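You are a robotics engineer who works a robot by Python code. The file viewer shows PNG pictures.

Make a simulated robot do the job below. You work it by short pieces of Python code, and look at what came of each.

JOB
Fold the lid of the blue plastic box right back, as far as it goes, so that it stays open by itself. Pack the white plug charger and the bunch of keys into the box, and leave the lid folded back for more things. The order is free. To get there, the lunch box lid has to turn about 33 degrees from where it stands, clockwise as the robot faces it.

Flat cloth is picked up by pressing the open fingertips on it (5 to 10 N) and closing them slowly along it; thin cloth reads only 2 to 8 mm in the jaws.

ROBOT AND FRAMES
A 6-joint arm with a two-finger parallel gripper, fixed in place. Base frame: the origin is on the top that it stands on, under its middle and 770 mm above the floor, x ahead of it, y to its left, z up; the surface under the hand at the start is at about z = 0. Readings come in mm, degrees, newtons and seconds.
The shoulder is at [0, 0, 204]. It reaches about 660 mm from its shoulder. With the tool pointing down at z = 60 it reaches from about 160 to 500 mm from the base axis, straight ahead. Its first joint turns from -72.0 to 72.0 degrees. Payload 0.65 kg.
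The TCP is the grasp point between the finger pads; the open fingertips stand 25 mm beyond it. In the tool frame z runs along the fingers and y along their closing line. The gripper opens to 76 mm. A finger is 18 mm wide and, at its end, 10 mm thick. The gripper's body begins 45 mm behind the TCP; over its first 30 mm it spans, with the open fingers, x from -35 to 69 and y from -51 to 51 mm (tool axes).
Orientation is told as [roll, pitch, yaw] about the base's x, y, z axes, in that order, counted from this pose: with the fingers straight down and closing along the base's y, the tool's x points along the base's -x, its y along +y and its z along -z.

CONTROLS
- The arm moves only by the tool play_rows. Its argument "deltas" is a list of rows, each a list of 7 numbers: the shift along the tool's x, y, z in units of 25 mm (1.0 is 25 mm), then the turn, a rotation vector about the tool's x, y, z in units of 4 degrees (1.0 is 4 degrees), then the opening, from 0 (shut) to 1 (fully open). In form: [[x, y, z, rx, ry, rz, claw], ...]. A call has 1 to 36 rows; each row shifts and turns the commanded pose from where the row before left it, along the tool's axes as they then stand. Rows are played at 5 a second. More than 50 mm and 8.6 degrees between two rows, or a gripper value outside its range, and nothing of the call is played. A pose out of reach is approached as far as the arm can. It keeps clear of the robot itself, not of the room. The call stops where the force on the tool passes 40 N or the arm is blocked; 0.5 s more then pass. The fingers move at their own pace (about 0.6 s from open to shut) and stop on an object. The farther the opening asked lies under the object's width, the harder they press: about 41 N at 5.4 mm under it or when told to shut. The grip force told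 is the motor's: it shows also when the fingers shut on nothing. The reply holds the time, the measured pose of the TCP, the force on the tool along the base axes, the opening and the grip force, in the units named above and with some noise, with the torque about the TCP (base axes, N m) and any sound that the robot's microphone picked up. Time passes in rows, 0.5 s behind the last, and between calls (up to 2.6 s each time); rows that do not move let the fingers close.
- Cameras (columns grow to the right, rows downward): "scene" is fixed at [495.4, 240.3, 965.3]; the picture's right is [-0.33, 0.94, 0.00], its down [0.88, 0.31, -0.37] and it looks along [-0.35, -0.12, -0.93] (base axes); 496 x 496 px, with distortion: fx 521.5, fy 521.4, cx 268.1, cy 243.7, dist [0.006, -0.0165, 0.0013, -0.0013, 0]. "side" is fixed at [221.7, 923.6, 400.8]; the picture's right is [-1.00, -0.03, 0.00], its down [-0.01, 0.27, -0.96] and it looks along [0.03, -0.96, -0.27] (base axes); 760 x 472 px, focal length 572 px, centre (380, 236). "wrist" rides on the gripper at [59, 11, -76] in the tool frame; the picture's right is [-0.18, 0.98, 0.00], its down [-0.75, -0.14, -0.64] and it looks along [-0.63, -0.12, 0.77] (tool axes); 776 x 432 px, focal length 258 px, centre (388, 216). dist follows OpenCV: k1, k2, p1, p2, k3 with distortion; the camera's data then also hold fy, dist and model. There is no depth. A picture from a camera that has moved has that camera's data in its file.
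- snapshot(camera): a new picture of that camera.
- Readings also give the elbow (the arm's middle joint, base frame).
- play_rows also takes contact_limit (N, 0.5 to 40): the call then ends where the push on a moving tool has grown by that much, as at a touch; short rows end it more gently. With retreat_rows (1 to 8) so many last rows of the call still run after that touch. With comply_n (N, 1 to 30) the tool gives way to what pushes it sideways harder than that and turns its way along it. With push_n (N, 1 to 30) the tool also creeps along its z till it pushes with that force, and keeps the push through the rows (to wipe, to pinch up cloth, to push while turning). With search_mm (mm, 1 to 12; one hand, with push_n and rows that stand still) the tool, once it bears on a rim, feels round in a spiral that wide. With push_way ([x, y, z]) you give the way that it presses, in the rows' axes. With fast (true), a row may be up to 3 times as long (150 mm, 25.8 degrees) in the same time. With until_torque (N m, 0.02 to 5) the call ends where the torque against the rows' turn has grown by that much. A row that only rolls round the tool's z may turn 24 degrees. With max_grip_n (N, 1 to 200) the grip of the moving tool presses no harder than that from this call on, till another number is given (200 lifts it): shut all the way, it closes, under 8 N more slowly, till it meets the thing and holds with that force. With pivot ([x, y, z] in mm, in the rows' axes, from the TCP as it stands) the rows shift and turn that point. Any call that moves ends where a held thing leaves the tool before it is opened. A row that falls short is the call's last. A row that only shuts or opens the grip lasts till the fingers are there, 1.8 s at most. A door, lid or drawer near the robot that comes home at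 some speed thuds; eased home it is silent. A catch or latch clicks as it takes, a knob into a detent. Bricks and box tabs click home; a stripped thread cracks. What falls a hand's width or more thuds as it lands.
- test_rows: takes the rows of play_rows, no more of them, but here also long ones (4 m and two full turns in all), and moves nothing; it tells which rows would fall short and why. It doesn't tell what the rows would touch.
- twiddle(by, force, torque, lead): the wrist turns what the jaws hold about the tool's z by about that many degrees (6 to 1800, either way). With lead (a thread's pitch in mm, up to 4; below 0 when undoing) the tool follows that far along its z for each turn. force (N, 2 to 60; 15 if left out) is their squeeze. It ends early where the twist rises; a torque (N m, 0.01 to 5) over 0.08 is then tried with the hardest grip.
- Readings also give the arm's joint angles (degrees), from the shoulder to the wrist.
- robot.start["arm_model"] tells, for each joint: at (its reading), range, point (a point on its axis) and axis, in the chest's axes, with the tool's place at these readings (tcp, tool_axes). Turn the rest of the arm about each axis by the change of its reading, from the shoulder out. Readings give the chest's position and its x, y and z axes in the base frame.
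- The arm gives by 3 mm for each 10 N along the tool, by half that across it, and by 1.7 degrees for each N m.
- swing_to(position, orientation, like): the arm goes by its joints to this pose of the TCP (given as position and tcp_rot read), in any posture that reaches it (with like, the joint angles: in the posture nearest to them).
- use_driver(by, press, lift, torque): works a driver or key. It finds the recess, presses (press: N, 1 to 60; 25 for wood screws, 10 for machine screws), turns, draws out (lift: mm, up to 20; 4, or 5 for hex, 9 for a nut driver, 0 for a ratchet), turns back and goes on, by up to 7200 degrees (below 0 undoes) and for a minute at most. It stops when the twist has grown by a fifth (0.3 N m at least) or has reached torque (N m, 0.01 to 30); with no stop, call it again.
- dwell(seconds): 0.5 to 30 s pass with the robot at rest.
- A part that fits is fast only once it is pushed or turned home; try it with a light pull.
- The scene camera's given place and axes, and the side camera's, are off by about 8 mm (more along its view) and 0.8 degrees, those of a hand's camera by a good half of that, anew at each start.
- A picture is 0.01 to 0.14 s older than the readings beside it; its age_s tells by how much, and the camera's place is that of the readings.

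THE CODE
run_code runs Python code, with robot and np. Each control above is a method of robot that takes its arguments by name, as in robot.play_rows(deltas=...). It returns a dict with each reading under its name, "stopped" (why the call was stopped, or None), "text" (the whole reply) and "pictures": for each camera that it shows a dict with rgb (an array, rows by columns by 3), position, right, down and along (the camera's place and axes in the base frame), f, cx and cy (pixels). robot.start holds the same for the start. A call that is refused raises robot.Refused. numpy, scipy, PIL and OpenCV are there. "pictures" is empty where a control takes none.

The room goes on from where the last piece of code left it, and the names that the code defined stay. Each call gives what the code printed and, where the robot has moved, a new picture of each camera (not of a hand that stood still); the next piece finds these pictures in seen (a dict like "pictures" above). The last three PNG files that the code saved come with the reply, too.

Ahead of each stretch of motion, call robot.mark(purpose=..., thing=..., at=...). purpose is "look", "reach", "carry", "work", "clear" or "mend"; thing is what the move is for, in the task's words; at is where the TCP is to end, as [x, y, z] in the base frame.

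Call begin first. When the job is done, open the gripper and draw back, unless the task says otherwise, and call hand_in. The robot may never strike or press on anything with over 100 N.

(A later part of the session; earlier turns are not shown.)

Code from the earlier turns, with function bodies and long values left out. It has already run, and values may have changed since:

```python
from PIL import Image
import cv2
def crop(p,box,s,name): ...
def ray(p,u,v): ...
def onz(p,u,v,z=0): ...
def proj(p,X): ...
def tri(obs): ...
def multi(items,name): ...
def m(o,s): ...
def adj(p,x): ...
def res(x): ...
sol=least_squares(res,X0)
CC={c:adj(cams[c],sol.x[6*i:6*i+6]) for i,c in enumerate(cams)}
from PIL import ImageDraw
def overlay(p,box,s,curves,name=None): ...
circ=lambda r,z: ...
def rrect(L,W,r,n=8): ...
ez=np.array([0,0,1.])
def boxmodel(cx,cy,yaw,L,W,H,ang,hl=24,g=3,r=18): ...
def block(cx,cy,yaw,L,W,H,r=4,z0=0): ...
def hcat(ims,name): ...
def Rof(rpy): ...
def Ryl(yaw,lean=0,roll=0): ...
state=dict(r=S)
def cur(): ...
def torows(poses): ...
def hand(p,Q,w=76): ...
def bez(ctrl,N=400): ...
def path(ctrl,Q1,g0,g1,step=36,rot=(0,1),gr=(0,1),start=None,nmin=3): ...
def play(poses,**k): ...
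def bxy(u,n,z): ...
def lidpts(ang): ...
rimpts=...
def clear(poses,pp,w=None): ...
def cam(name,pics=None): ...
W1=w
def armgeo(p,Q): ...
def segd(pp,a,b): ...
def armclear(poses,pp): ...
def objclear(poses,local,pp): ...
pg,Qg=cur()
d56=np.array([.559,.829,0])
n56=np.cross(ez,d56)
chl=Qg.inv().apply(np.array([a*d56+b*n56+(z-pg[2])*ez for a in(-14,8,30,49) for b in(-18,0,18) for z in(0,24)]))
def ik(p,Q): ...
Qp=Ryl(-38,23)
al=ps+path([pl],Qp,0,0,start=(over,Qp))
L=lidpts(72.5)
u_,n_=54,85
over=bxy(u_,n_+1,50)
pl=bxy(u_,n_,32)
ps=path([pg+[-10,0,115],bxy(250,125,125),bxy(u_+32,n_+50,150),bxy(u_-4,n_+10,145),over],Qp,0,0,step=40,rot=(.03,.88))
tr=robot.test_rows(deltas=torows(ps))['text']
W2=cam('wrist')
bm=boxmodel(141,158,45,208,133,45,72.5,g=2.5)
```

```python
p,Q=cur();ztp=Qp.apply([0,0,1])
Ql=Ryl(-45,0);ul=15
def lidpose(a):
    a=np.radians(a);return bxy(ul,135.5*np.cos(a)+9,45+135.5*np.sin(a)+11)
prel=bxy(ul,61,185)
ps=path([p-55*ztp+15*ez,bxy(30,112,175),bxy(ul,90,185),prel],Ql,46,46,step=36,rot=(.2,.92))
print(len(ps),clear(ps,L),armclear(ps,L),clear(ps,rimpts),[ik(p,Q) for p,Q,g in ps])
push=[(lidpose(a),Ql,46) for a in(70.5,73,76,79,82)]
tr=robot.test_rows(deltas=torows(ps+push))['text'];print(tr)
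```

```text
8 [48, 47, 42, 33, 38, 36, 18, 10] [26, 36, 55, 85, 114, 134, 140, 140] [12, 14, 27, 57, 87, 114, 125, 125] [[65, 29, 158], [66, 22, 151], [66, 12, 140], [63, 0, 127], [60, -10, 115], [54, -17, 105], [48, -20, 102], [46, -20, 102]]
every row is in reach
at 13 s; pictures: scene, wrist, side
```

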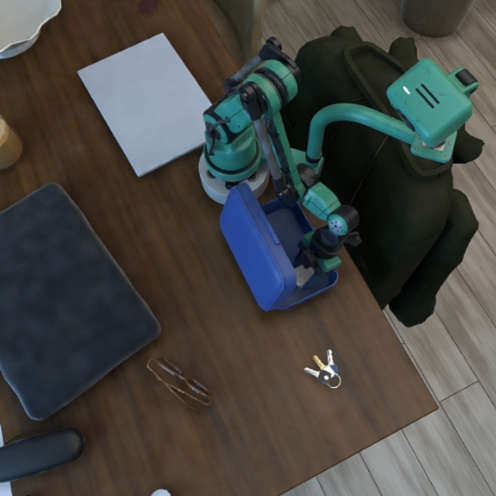

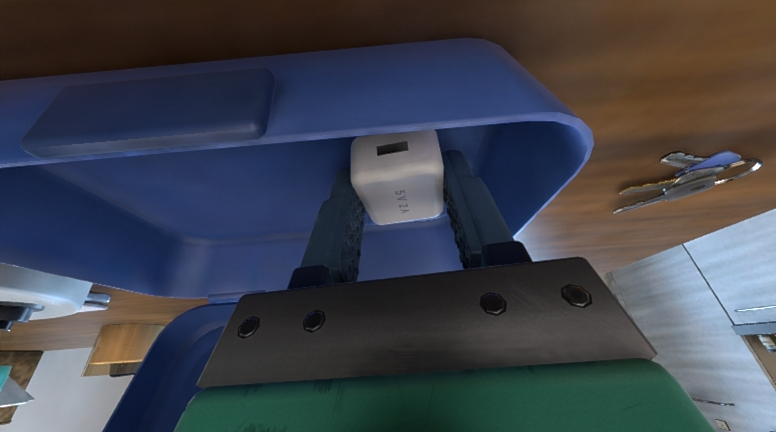

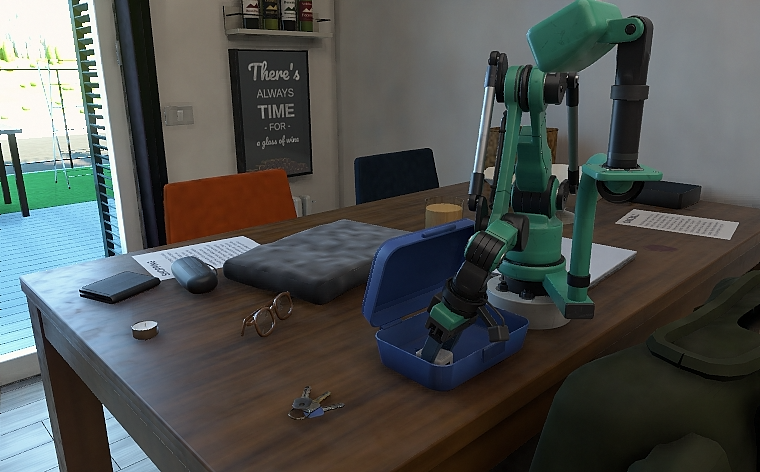

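```python
robot.mark(purpose='clear',thing='white plug charger',at=p.round(1).tolist())
play([(p,Q,46)])
assert state['r']['gripper_width']>42
robot.mark(purpose='reach',thing='lid of the blue plastic box',at=prel.round(1).tolist())
r=play(ps)
if not r['stopped']:
    robot.mark(purpose='work',thing='lid of the blue plastic box',at=lidpose(105.5).round(1).tolist())
    r=play(push,contact_limit=4)
```

```text
t: 13.9
position: [167.5, 206.3, 33.5]
tcp_rot: [0.0, -22.9, -38.4]
ft_force: [0.3, 0.4, 0.1]
mean force: [0.02, 0.15, 0.21]
wrist_torque: [0.0, -0.02, 0.02]
gripper_width: 46.3
grip_force: 0.1
joint angles: [-64.7, 31.3, 0.0, 159.8, -22.4, 95.0, 102.1]
elbow: [42.1, 94.0, 376.9]
joints allow a turn about the tool's z of: [70.0, -270.0]
chest position: [-0.0, -0.1, 203.9]
chest axes: [[1.0, 0.0, 0.0], [0.0, 1.0, 0.0], [0.0, 0.0, 1.0]]
t: 15.9
position: [157.9, 162.0, 186.5]
tcp_rot: [0.0, -0.1, -44.8]
ft_force: [0.2, 0.6, 0.9]
wrist_torque: [-0.01, 0.04, 0.0]
gripper_width: 46.3
grip_force: 0.0
joint angles: [-45.7, -20.3, 0.0, 101.5, 0.0, 90.0, 90.5]
elbow: [-48.9, -49.8, 393.3]
joints allow a turn about the tool's z of: [80.0, -260.0]
chest position: [-0.0, -0.1, 203.9]
chest axes: [[1.0, 0.0, 0.0], [0.0, 1.0, 0.0], [0.0, 0.0, 1.0]]
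t: 17.7
position: [181.6, 142.0, 190.1]
tcp_rot: [0.0, -0.1, -44.8]
ft_force: [0.7, -1.0, -1.2]
wrist_torque: [0.0, 0.01, 0.0]
gripper_width: 46.3
grip_force: 0.0
joint angles: [-38.0, -19.4, 0.0, 100.6, 0.0, 90.0, 82.8]
elbow: [-52.7, -41.8, 391.3]
joints allow a turn about the tool's z of: [90.0, -250.0]
chest position: [-0.0, -0.1, 203.9]
chest axes: [[1.0, 0.0, 0.0], [0.0, 1.0, 0.0], [0.0, 0.0, 1.0]]
at 18 s; pictures: scene, wrist, side
```

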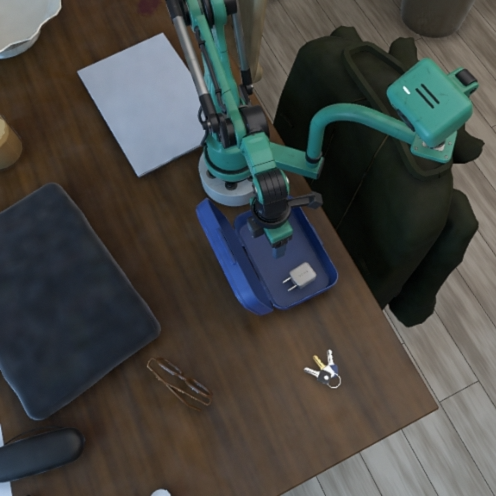

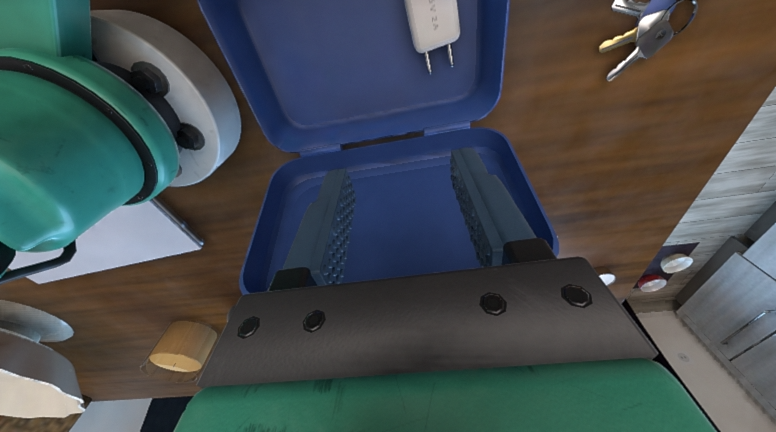

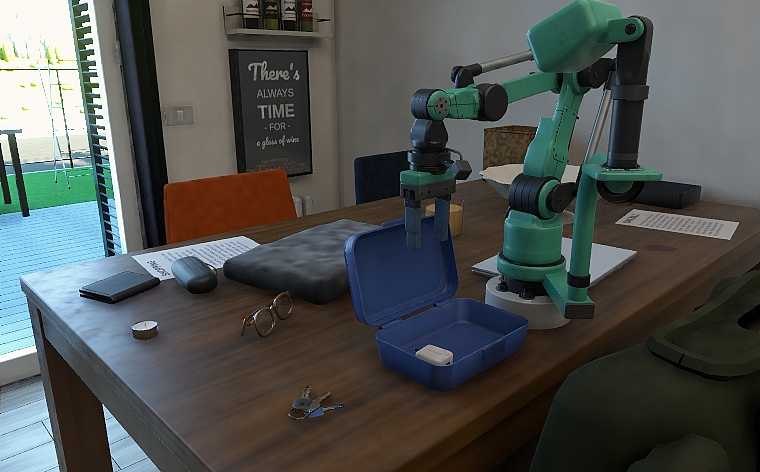

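```python
W3=cam('wrist')
bm=boxmodel(141,158,45,206,133,45,105.5,g=2.5)
overlay(cam('scene'),(180,180,360,330),6,bm,'a.png')
overlay(cam('side'),(330,190,550,400),5,bm,'b.png')
overlay(W3,(180,0,720,310),2.5,bm+[[sol.x[18+3*j:21+3*j]] for j in(0,1,2,5)],'c.png')
```

```text
at 18 s; pictures: a.png, b.png, c.png
```

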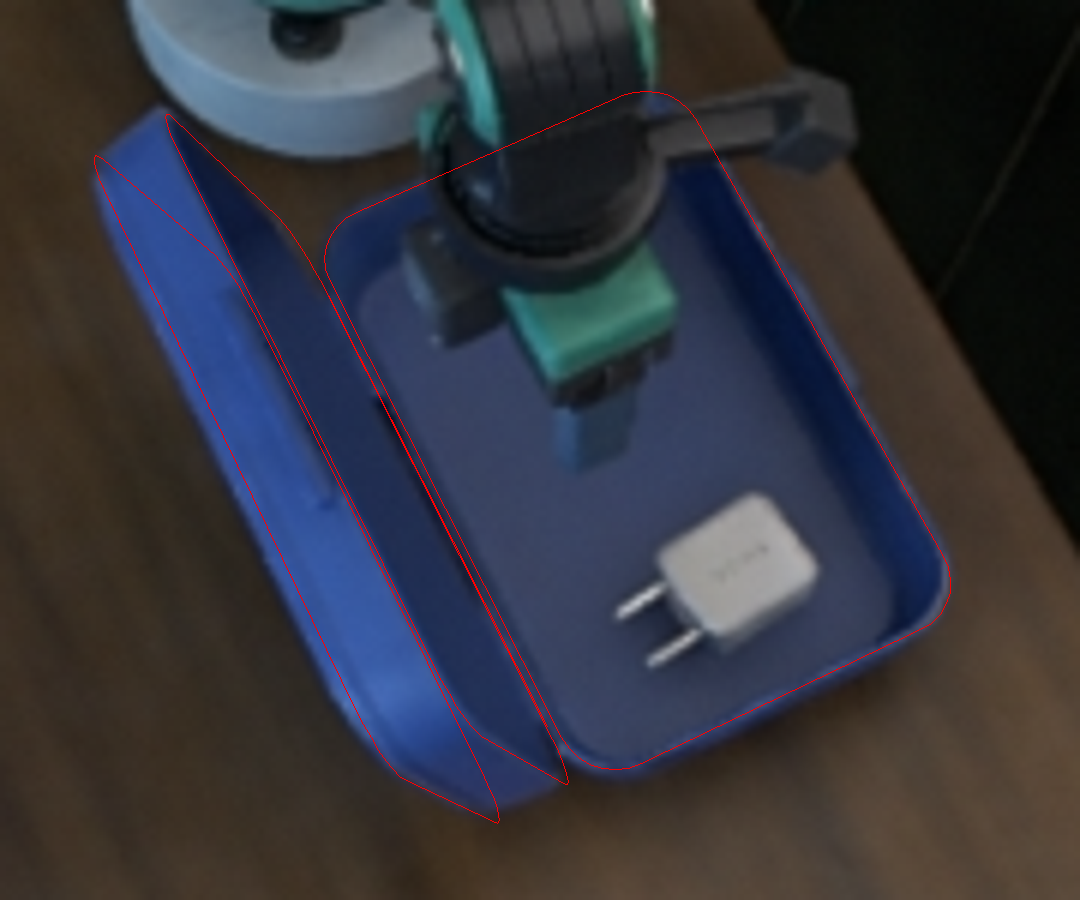

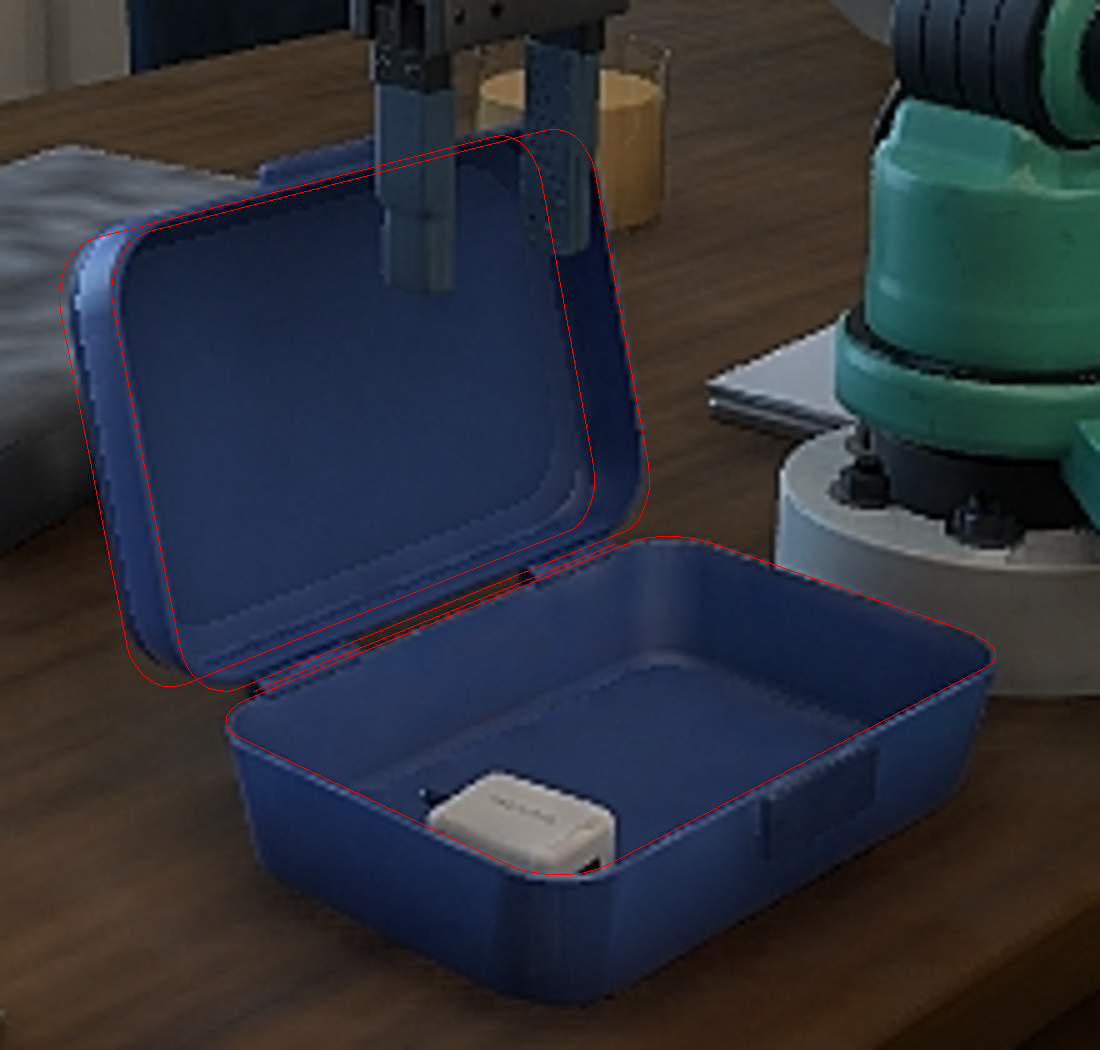

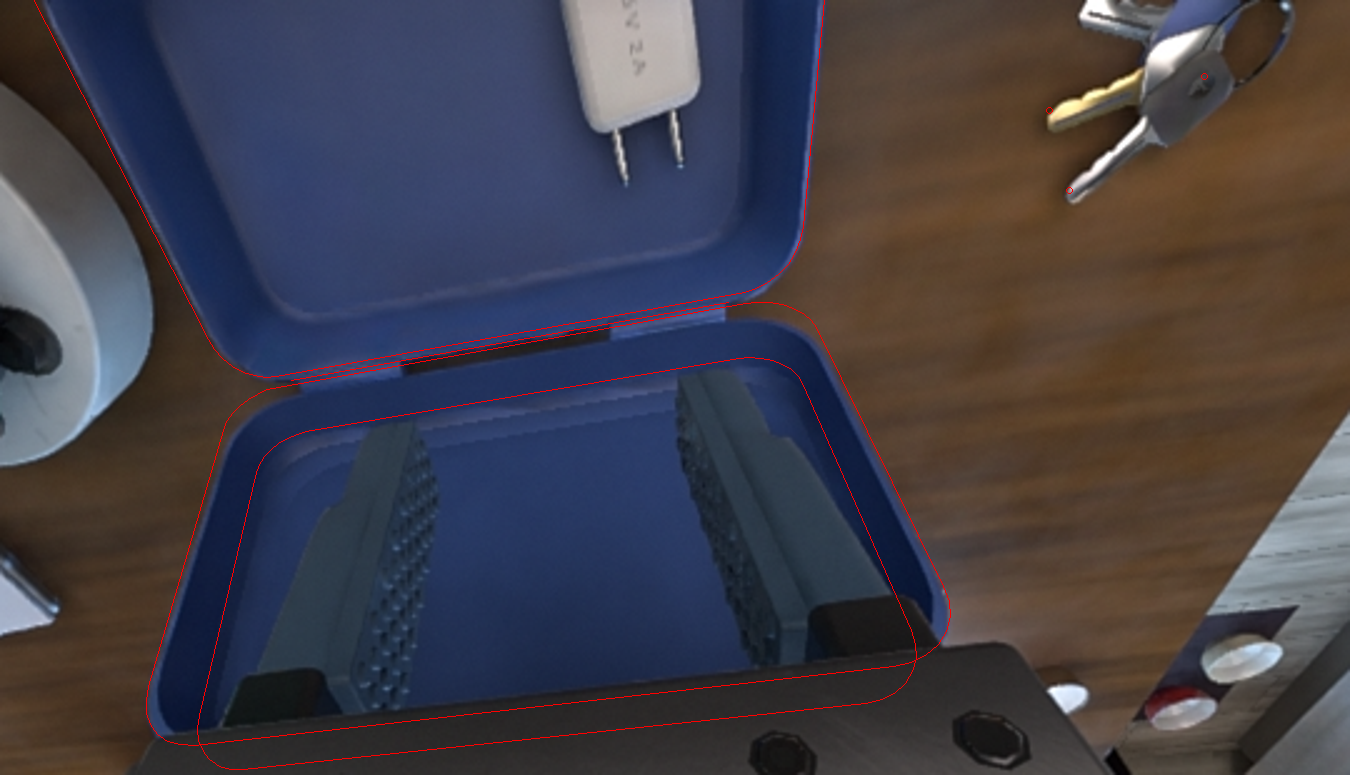

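```python
L=lidpts(105.5)
Qk=Ryl(56,0);gk=np.array([329.3,301.7,26.]);prek=gk+[0,0,30]
ps=path([[270,245,200],prek+[0,0,80],prek],Qk,46,66,step=40,rot=(0,.97),gr=(.3,.8))
print(len(ps),clear(ps,L),armclear(ps,L),clear(ps,rimpts))
robot.mark(purpose='reach',thing='bunch of keys',at=gk.tolist())
r=play(ps)
```

```text
20 [50, 50, 48, 47, 44, 42, 39, 34, 32, 41, 51, 66, 78, 80, 74, 70, 68, 66, 66, 65] [156, 157, 157, 157, 157, 156, 153, 149, 143, 135, 125, 113, 99, 86, 73, 63, 54, 49, 45, 44] [121, 121, 121, 121, 120, 119, 116, 112, 106, 100, 97, 98, 102, 108, 115, 110, 99, 91, 86, 85]
t: 22.3
position: [330.3, 301.0, 55.2]
tcp_rot: [0.2, 0.3, 55.7]
ft_force: [0.4, 1.4, 0.0]
wrist_torque: [0.0, -0.03, 0.02]
gripper_width: 65.1
grip_force: 0.0
joint angles: [-42.5, 57.3, 0.0, 116.9, 0.1, 90.2, -13.3]
elbow: [124.7, 114.8, 312.2]
joints allow a turn about the tool's z of: [180.0, -150.0]
chest position: [-0.0, -0.1, 203.9]
chest axes: [[1.0, 0.0, 0.0], [0.0, 1.0, 0.0], [0.0, 0.0, 1.0]]
at 22 s; pictures: scene, wrist, side
```

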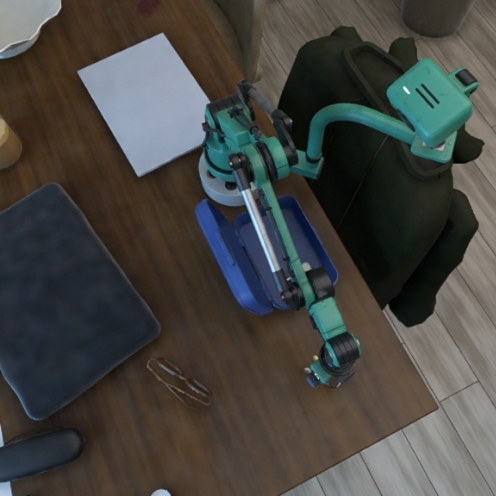

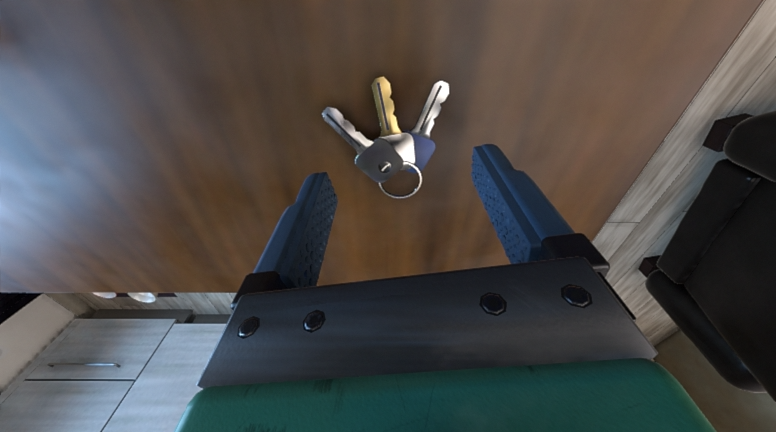

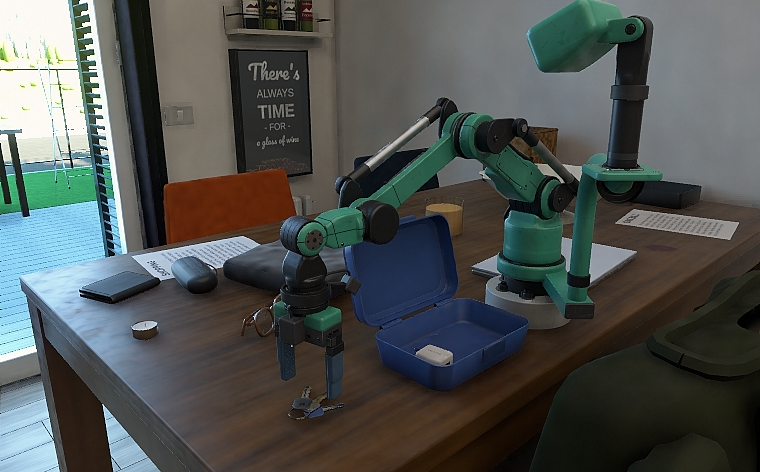

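```python
W4=cam('wrist');p,Q=cur()
overlay(W4,(290,50,520,230),5,hand(gk,Qk,65)[:12]+[[sol.x[18+3*j:21+3*j]] for j in(0,1,2,5)],'a.png')
def top(w,c,ex,ey,z,R=55,s=8):
    a=np.arange(-R,R,1/s);X,Y=np.meshgrid(a,a)
    pp=np.r_[c[:2],z]+X.reshape(-1,1)*ey+Y.reshape(-1,1)*ex
    uv=(proj(w,pp)-.5).astype(np.float32).reshape(len(a),len(a),2)
    im=Image.fromarray(cv2.remap(w['rgb'],uv[...,0],uv[...,1],cv2.INTER_CUBIC));d=ImageDraw.Draw(im)
    for k in range(-50,51,10):
        col='red' if k==0 else (120,120,120)
        d.line([((k+R)*s,0),((k+R)*s,2*R*s)],fill=col);d.line([(0,(k+R)*s),(2*R*s,(k+R)*s)],fill=col)
    return im
hcat([top(W4,gk,d56,n56,3),top(W4,gk,d56,n56,8)],'b.png')
overlay(cam('side'),(260,340,360,430),10,hand(p,Q,65)[:12],'c.png')
```

```text
at 22 s; pictures: a.png, b.png, c.png
```

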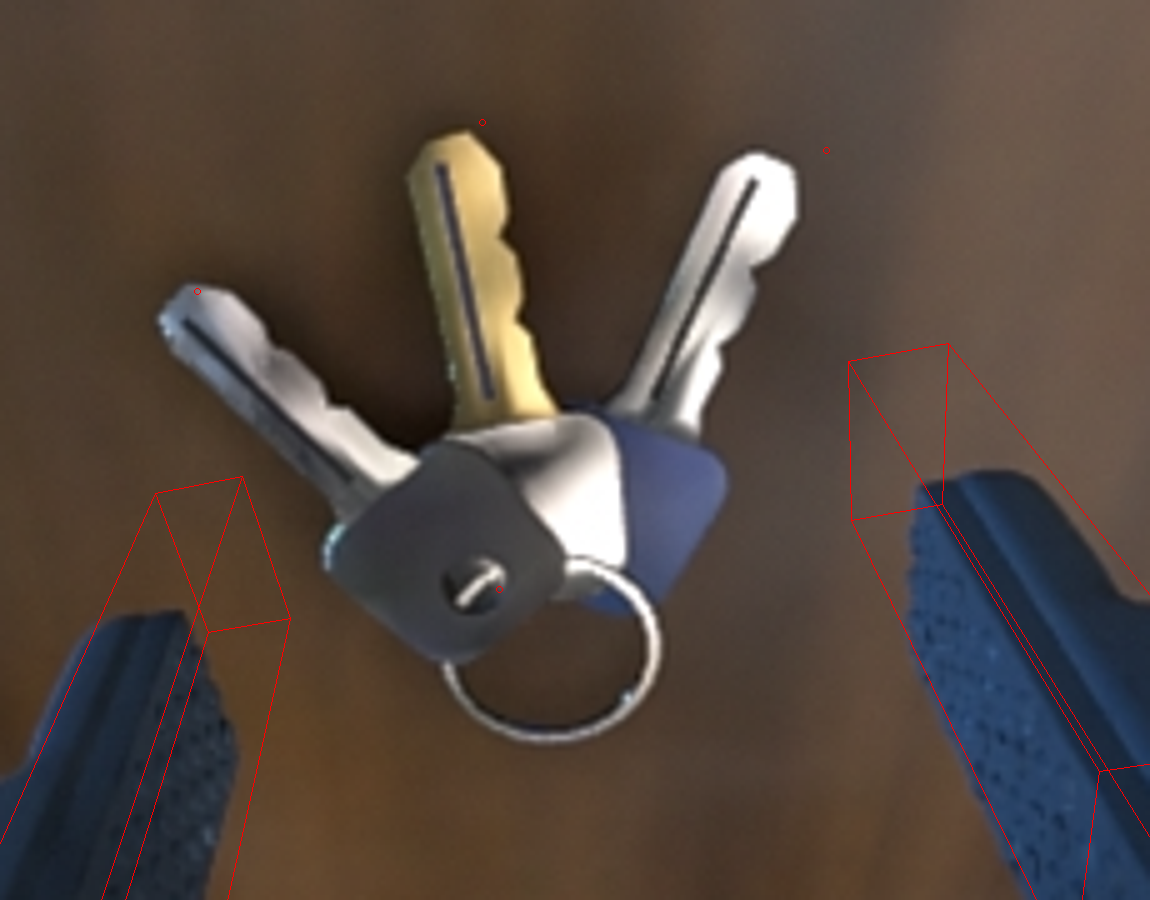

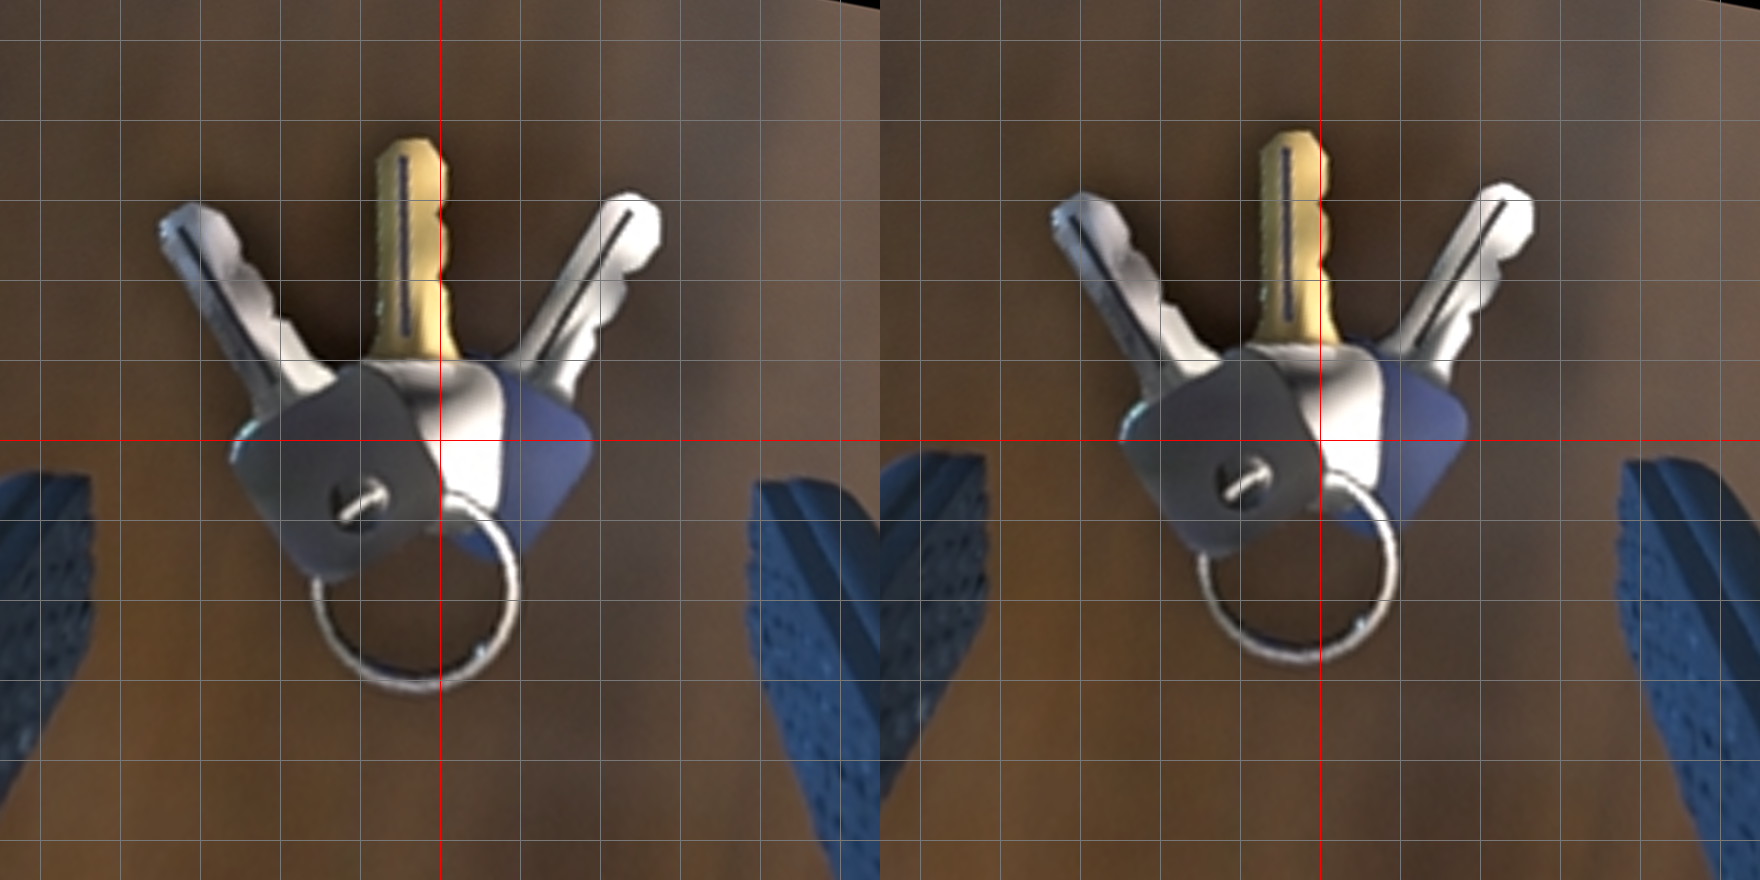

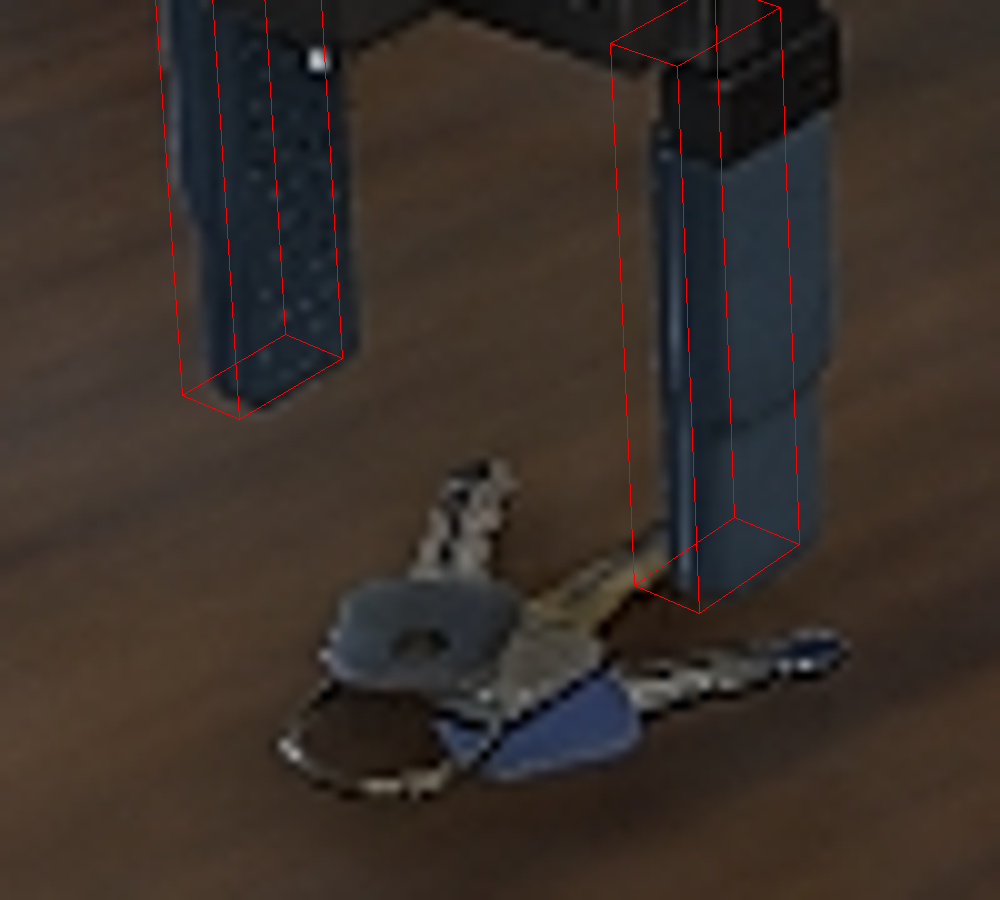

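```python
gk2=gk-3*n56-1*d56;gk2[2]=25
robot.mark(purpose='reach',thing='bunch of keys',at=gk2.round(1).tolist())
xy=lambda z:np.r_[gk2[:2],z]
r=play([(xy(40),Qk,65),(xy(31),Qk,65),(xy(27.5),Qk,65),(xy(25.8),Qk,65),(xy(24.6),Qk,65),(xy(23.6),Qk,65)],contact_limit=2.5)
p,Q=cur()
if p[2]<27.5 and r['ft_force'][2]<5:
    r=robot.play_rows(deltas=[[0,0,0,0,0,0,0]],max_grip_n=20);state['r']=r;print(r['text'])
```

```text
t: 24.6
position: [330.1, 298.4, 25.5]
tcp_rot: [-0.2, -0.2, 56.1]
ft_force: [0.4, -0.3, 0.3]
wrist_torque: [-0.01, 0.01, -0.01]
gripper_width: 65.1
grip_force: 0.0
joint angles: [-42.2, 61.6, 0.0, 122.7, -0.1, 89.8, -14.0]
elbow: [129.7, 116.4, 297.3]
joints allow a turn about the tool's z of: [180.0, -150.0]
chest position: [-0.0, -0.1, 203.9]
chest axes: [[1.0, 0.0, 0.0], [0.0, 1.0, 0.0], [0.0, 0.0, 1.0]]
stopped in row 6: the force on the tool changed by as much as was asked; the commanded pose now lies on the row's line, as far along as the tool got
t: 26.0
position: [330.1, 298.4, 25.5]
tcp_rot: [-0.2, -0.2, 56.1]
ft_force: [-0.1, -0.7, 0.2]
mean force: [-0.15, 0.04, 0.14]
wrist_torque: [0.01, 0.01, 0.0]
gripper_width: 49.8
grip_force: 19.9
joint angles: [-42.2, 61.6, 0.0, 122.7, -0.1, 89.8, -14.0]
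elbow: [129.7, 116.4, 297.3]
joints allow a turn about the tool's z of: [180.0, -150.0]
chest position: [-0.0, -0.1, 203.9]
chest axes: [[1.0, 0.0, 0.0], [0.0, 1.0, 0.0], [0.0, 0.0, 1.0]]
at 26 s; pictures: scene, wrist, side
```

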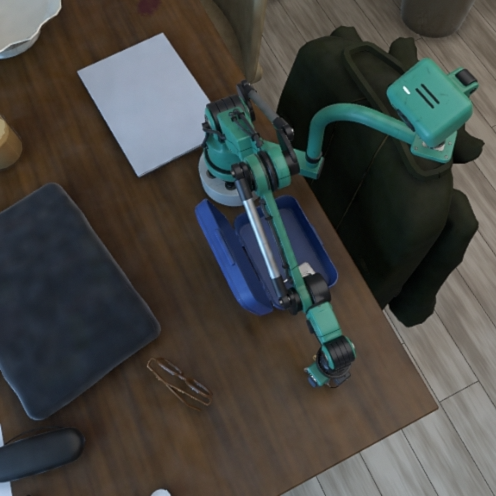

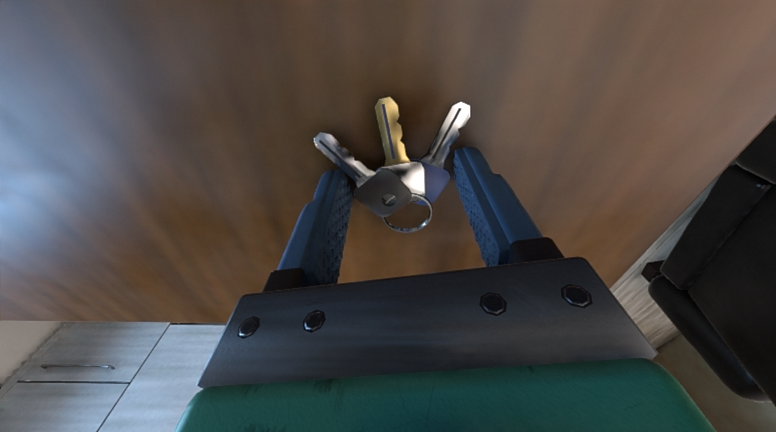

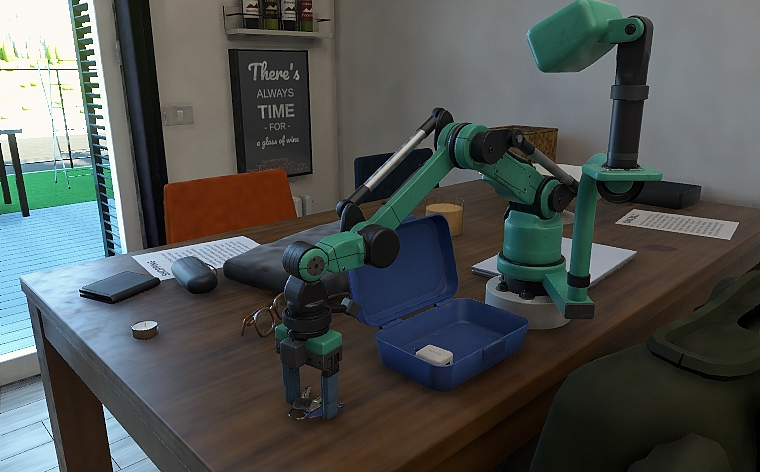

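```python
W5=cam('wrist');pk,Q=cur()
hcat([overlay(W5,(290,80,500,250),4,[]),overlay(cam('side'),(270,370,360,435),9,[])],'a.png')
kl=Q.inv().apply(np.array([a*d56+b*n56+(z-pk[2])*ez for a,b in((-38,0),(-29,-32),(-29,32),(0,23),(0,-23),(31,0),(22,12),(22,-12)) for z in(0,9)]))
cpos=bxy(u_,n_,33)
chp=cpos+Qp.apply(Qg.inv().apply(np.array([a*d56+b*n56+(z-pg[2])*ez for a in np.linspace(-14,49,12) for b in(-18,0,18) for z in(0,8,16,24)])))
Qd=Ryl(48,-8);uk,nk=-14,72
overk=bxy(uk,nk,46);plk=bxy(uk,nk,30)
ps=path([pk+[0,0,105],bxy(140,nk,125),bxy(uk-6,nk,150),overk],Qd,0,0,step=34,rot=(.15,.85))
al=ps+[(plk,Qd,0)]
print(len(ps),'hand/lid',clear(al,L,60),'\narm/lid',armclear(al,L),'\nrim',clear(al,rimpts,60),'\nobj',objclear(al,kl,rimpts),'\nch',objclear(al,kl,chp),[ik(p,Q) for p,Q,g in al[-3:]],[int(p[2]) for p,Q,g in al])
```

```text
16 hand/lid [59, 60, 60, 57, 55, 60, 46, 30, 33, 35, 35, 32, 28, 28, 28, 28, 28] 
arm/lid [33, 36, 42, 55, 70, 84, 94, 99, 101, 98, 92, 81, 70, 62, 59, 58, 50] 
rim [63, 70, 82, 96, 85, 68, 55, 52, 51, 51, 43, 31, 20, 19, 19, 19, 19] 
obj [92, 90, 87, 78, 65, 53, 49, 51, 49, 49, 53, 44, 35, 33, 33, 33, 34] 
ch [118, 117, 114, 107, 96, 84, 74, 72, 69, 62, 53, 39, 28, 24, 23, 23, 23] [[49, 13, 157], [49, 15, 159], [49, 22, 167]] [29, 40, 57, 76, 95, 109, 117, 121, 121, 117, 109, 95, 77, 60, 49, 46, 30]
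at 26 s; pictures: a.png
```

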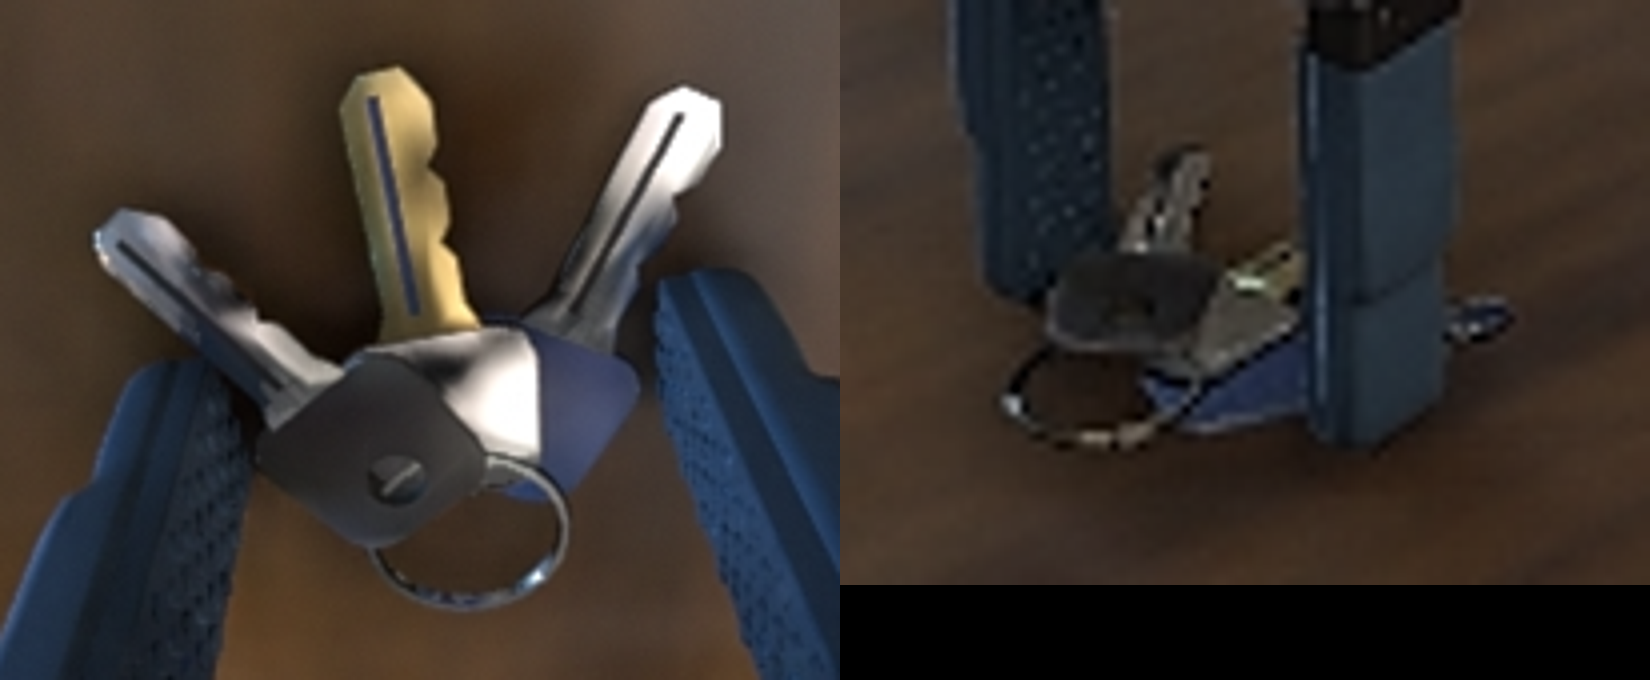

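```python
uk=-7;overk=bxy(uk,nk,42);plk=bxy(uk,nk,30)
ps=path([pk+[0,0,90],bxy(140,nk,112),bxy(uk-8,nk,140),overk],Qd,0,0,step=34,rot=(.15,.85))
dn=[(bxy(uk,nk,z),Qd,0) for z in(37,33,31,29.5,28.2)]
tr=robot.test_rows(deltas=torows(ps+dn))['text'];print(tr,objclear(ps,kl,rimpts),objclear(ps,kl,chp),ik(*dn[-1][:2]))
if 'every row' in tr:
    robot.mark(purpose='carry',thing='bunch of keys',at=plk.round(1).tolist())
    r=play(ps)
    if not r['stopped'] and r['gripper_width']>40:
        r=play(dn,contact_limit=2.5)
```

```text
every row is in reach [92, 90, 85, 72, 54, 39, 40, 40, 36, 47, 43, 34, 33, 33, 33] [118, 117, 111, 101, 85, 70, 61, 61, 56, 48, 36, 21, 16, 16, 16] [49, 24, 166]
t: 27.1
position: [322.1, 295.1, 59.2]
tcp_rot: [-0.2, -0.2, 56.1]
ft_force: [-0.5, 0.2, -0.5]
wrist_torque: [0.02, 0.03, 0.01]
gripper_width: 39.9
grip_force: 0.1
joint angles: [-42.6, 53.8, 0.0, 119.1, -0.1, 89.7, -13.7]
elbow: [119.0, 109.9, 323.6]
joints allow a turn about the tool's z of: [180.0, -150.0]
chest position: [-0.0, -0.1, 203.9]
chest axes: [[1.0, 0.0, 0.0], [0.0, 1.0, 0.0], [0.0, 0.0, 1.0]]
stopped in row 4: the held thing left the tool; the commanded pose is now the measured one
at 27 s; pictures: scene, wrist, side
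```

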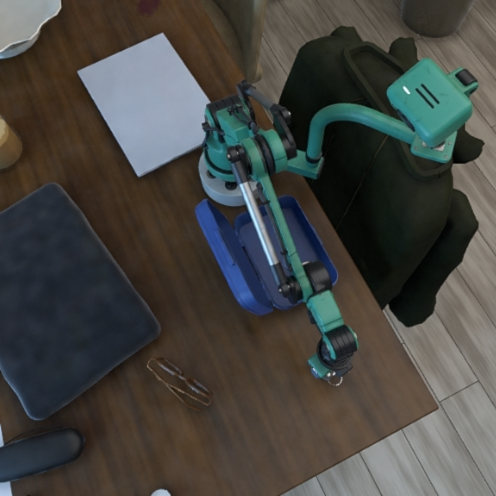

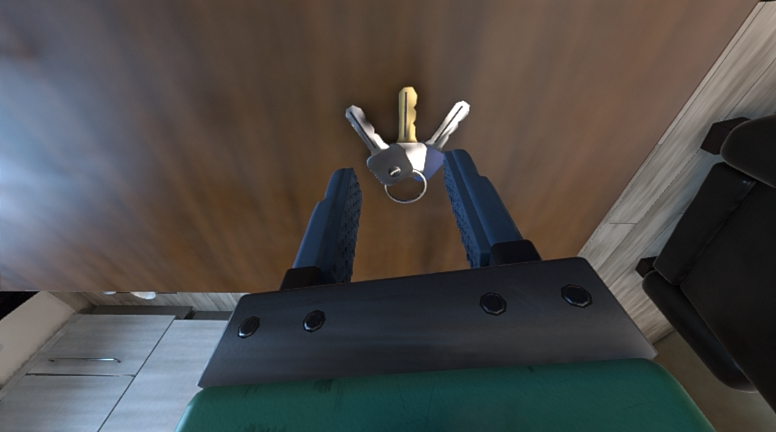

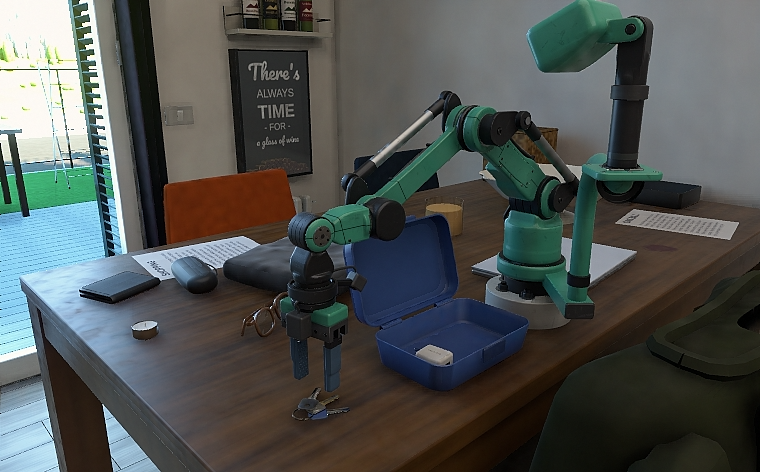

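```python
W6=cam('wrist');p,Q=cur();SD6=cam('side')
hcat([top(W6,gk,d56,n56,4.5),top(W5,gk,d56,n56,4.5)],'a.png')
hcat([overlay(W2,(590,115,750,205),6,[]),overlay(W1,(636,0,776,95),6,[])],'b.png')
hcat([overlay(SD6,(280,370,360,430),10,[]),overlay(W6,(335,75,485,215),6,[])],'c.png')
```

```text
at 27 s; pictures: a.png, b.png, c.png
```

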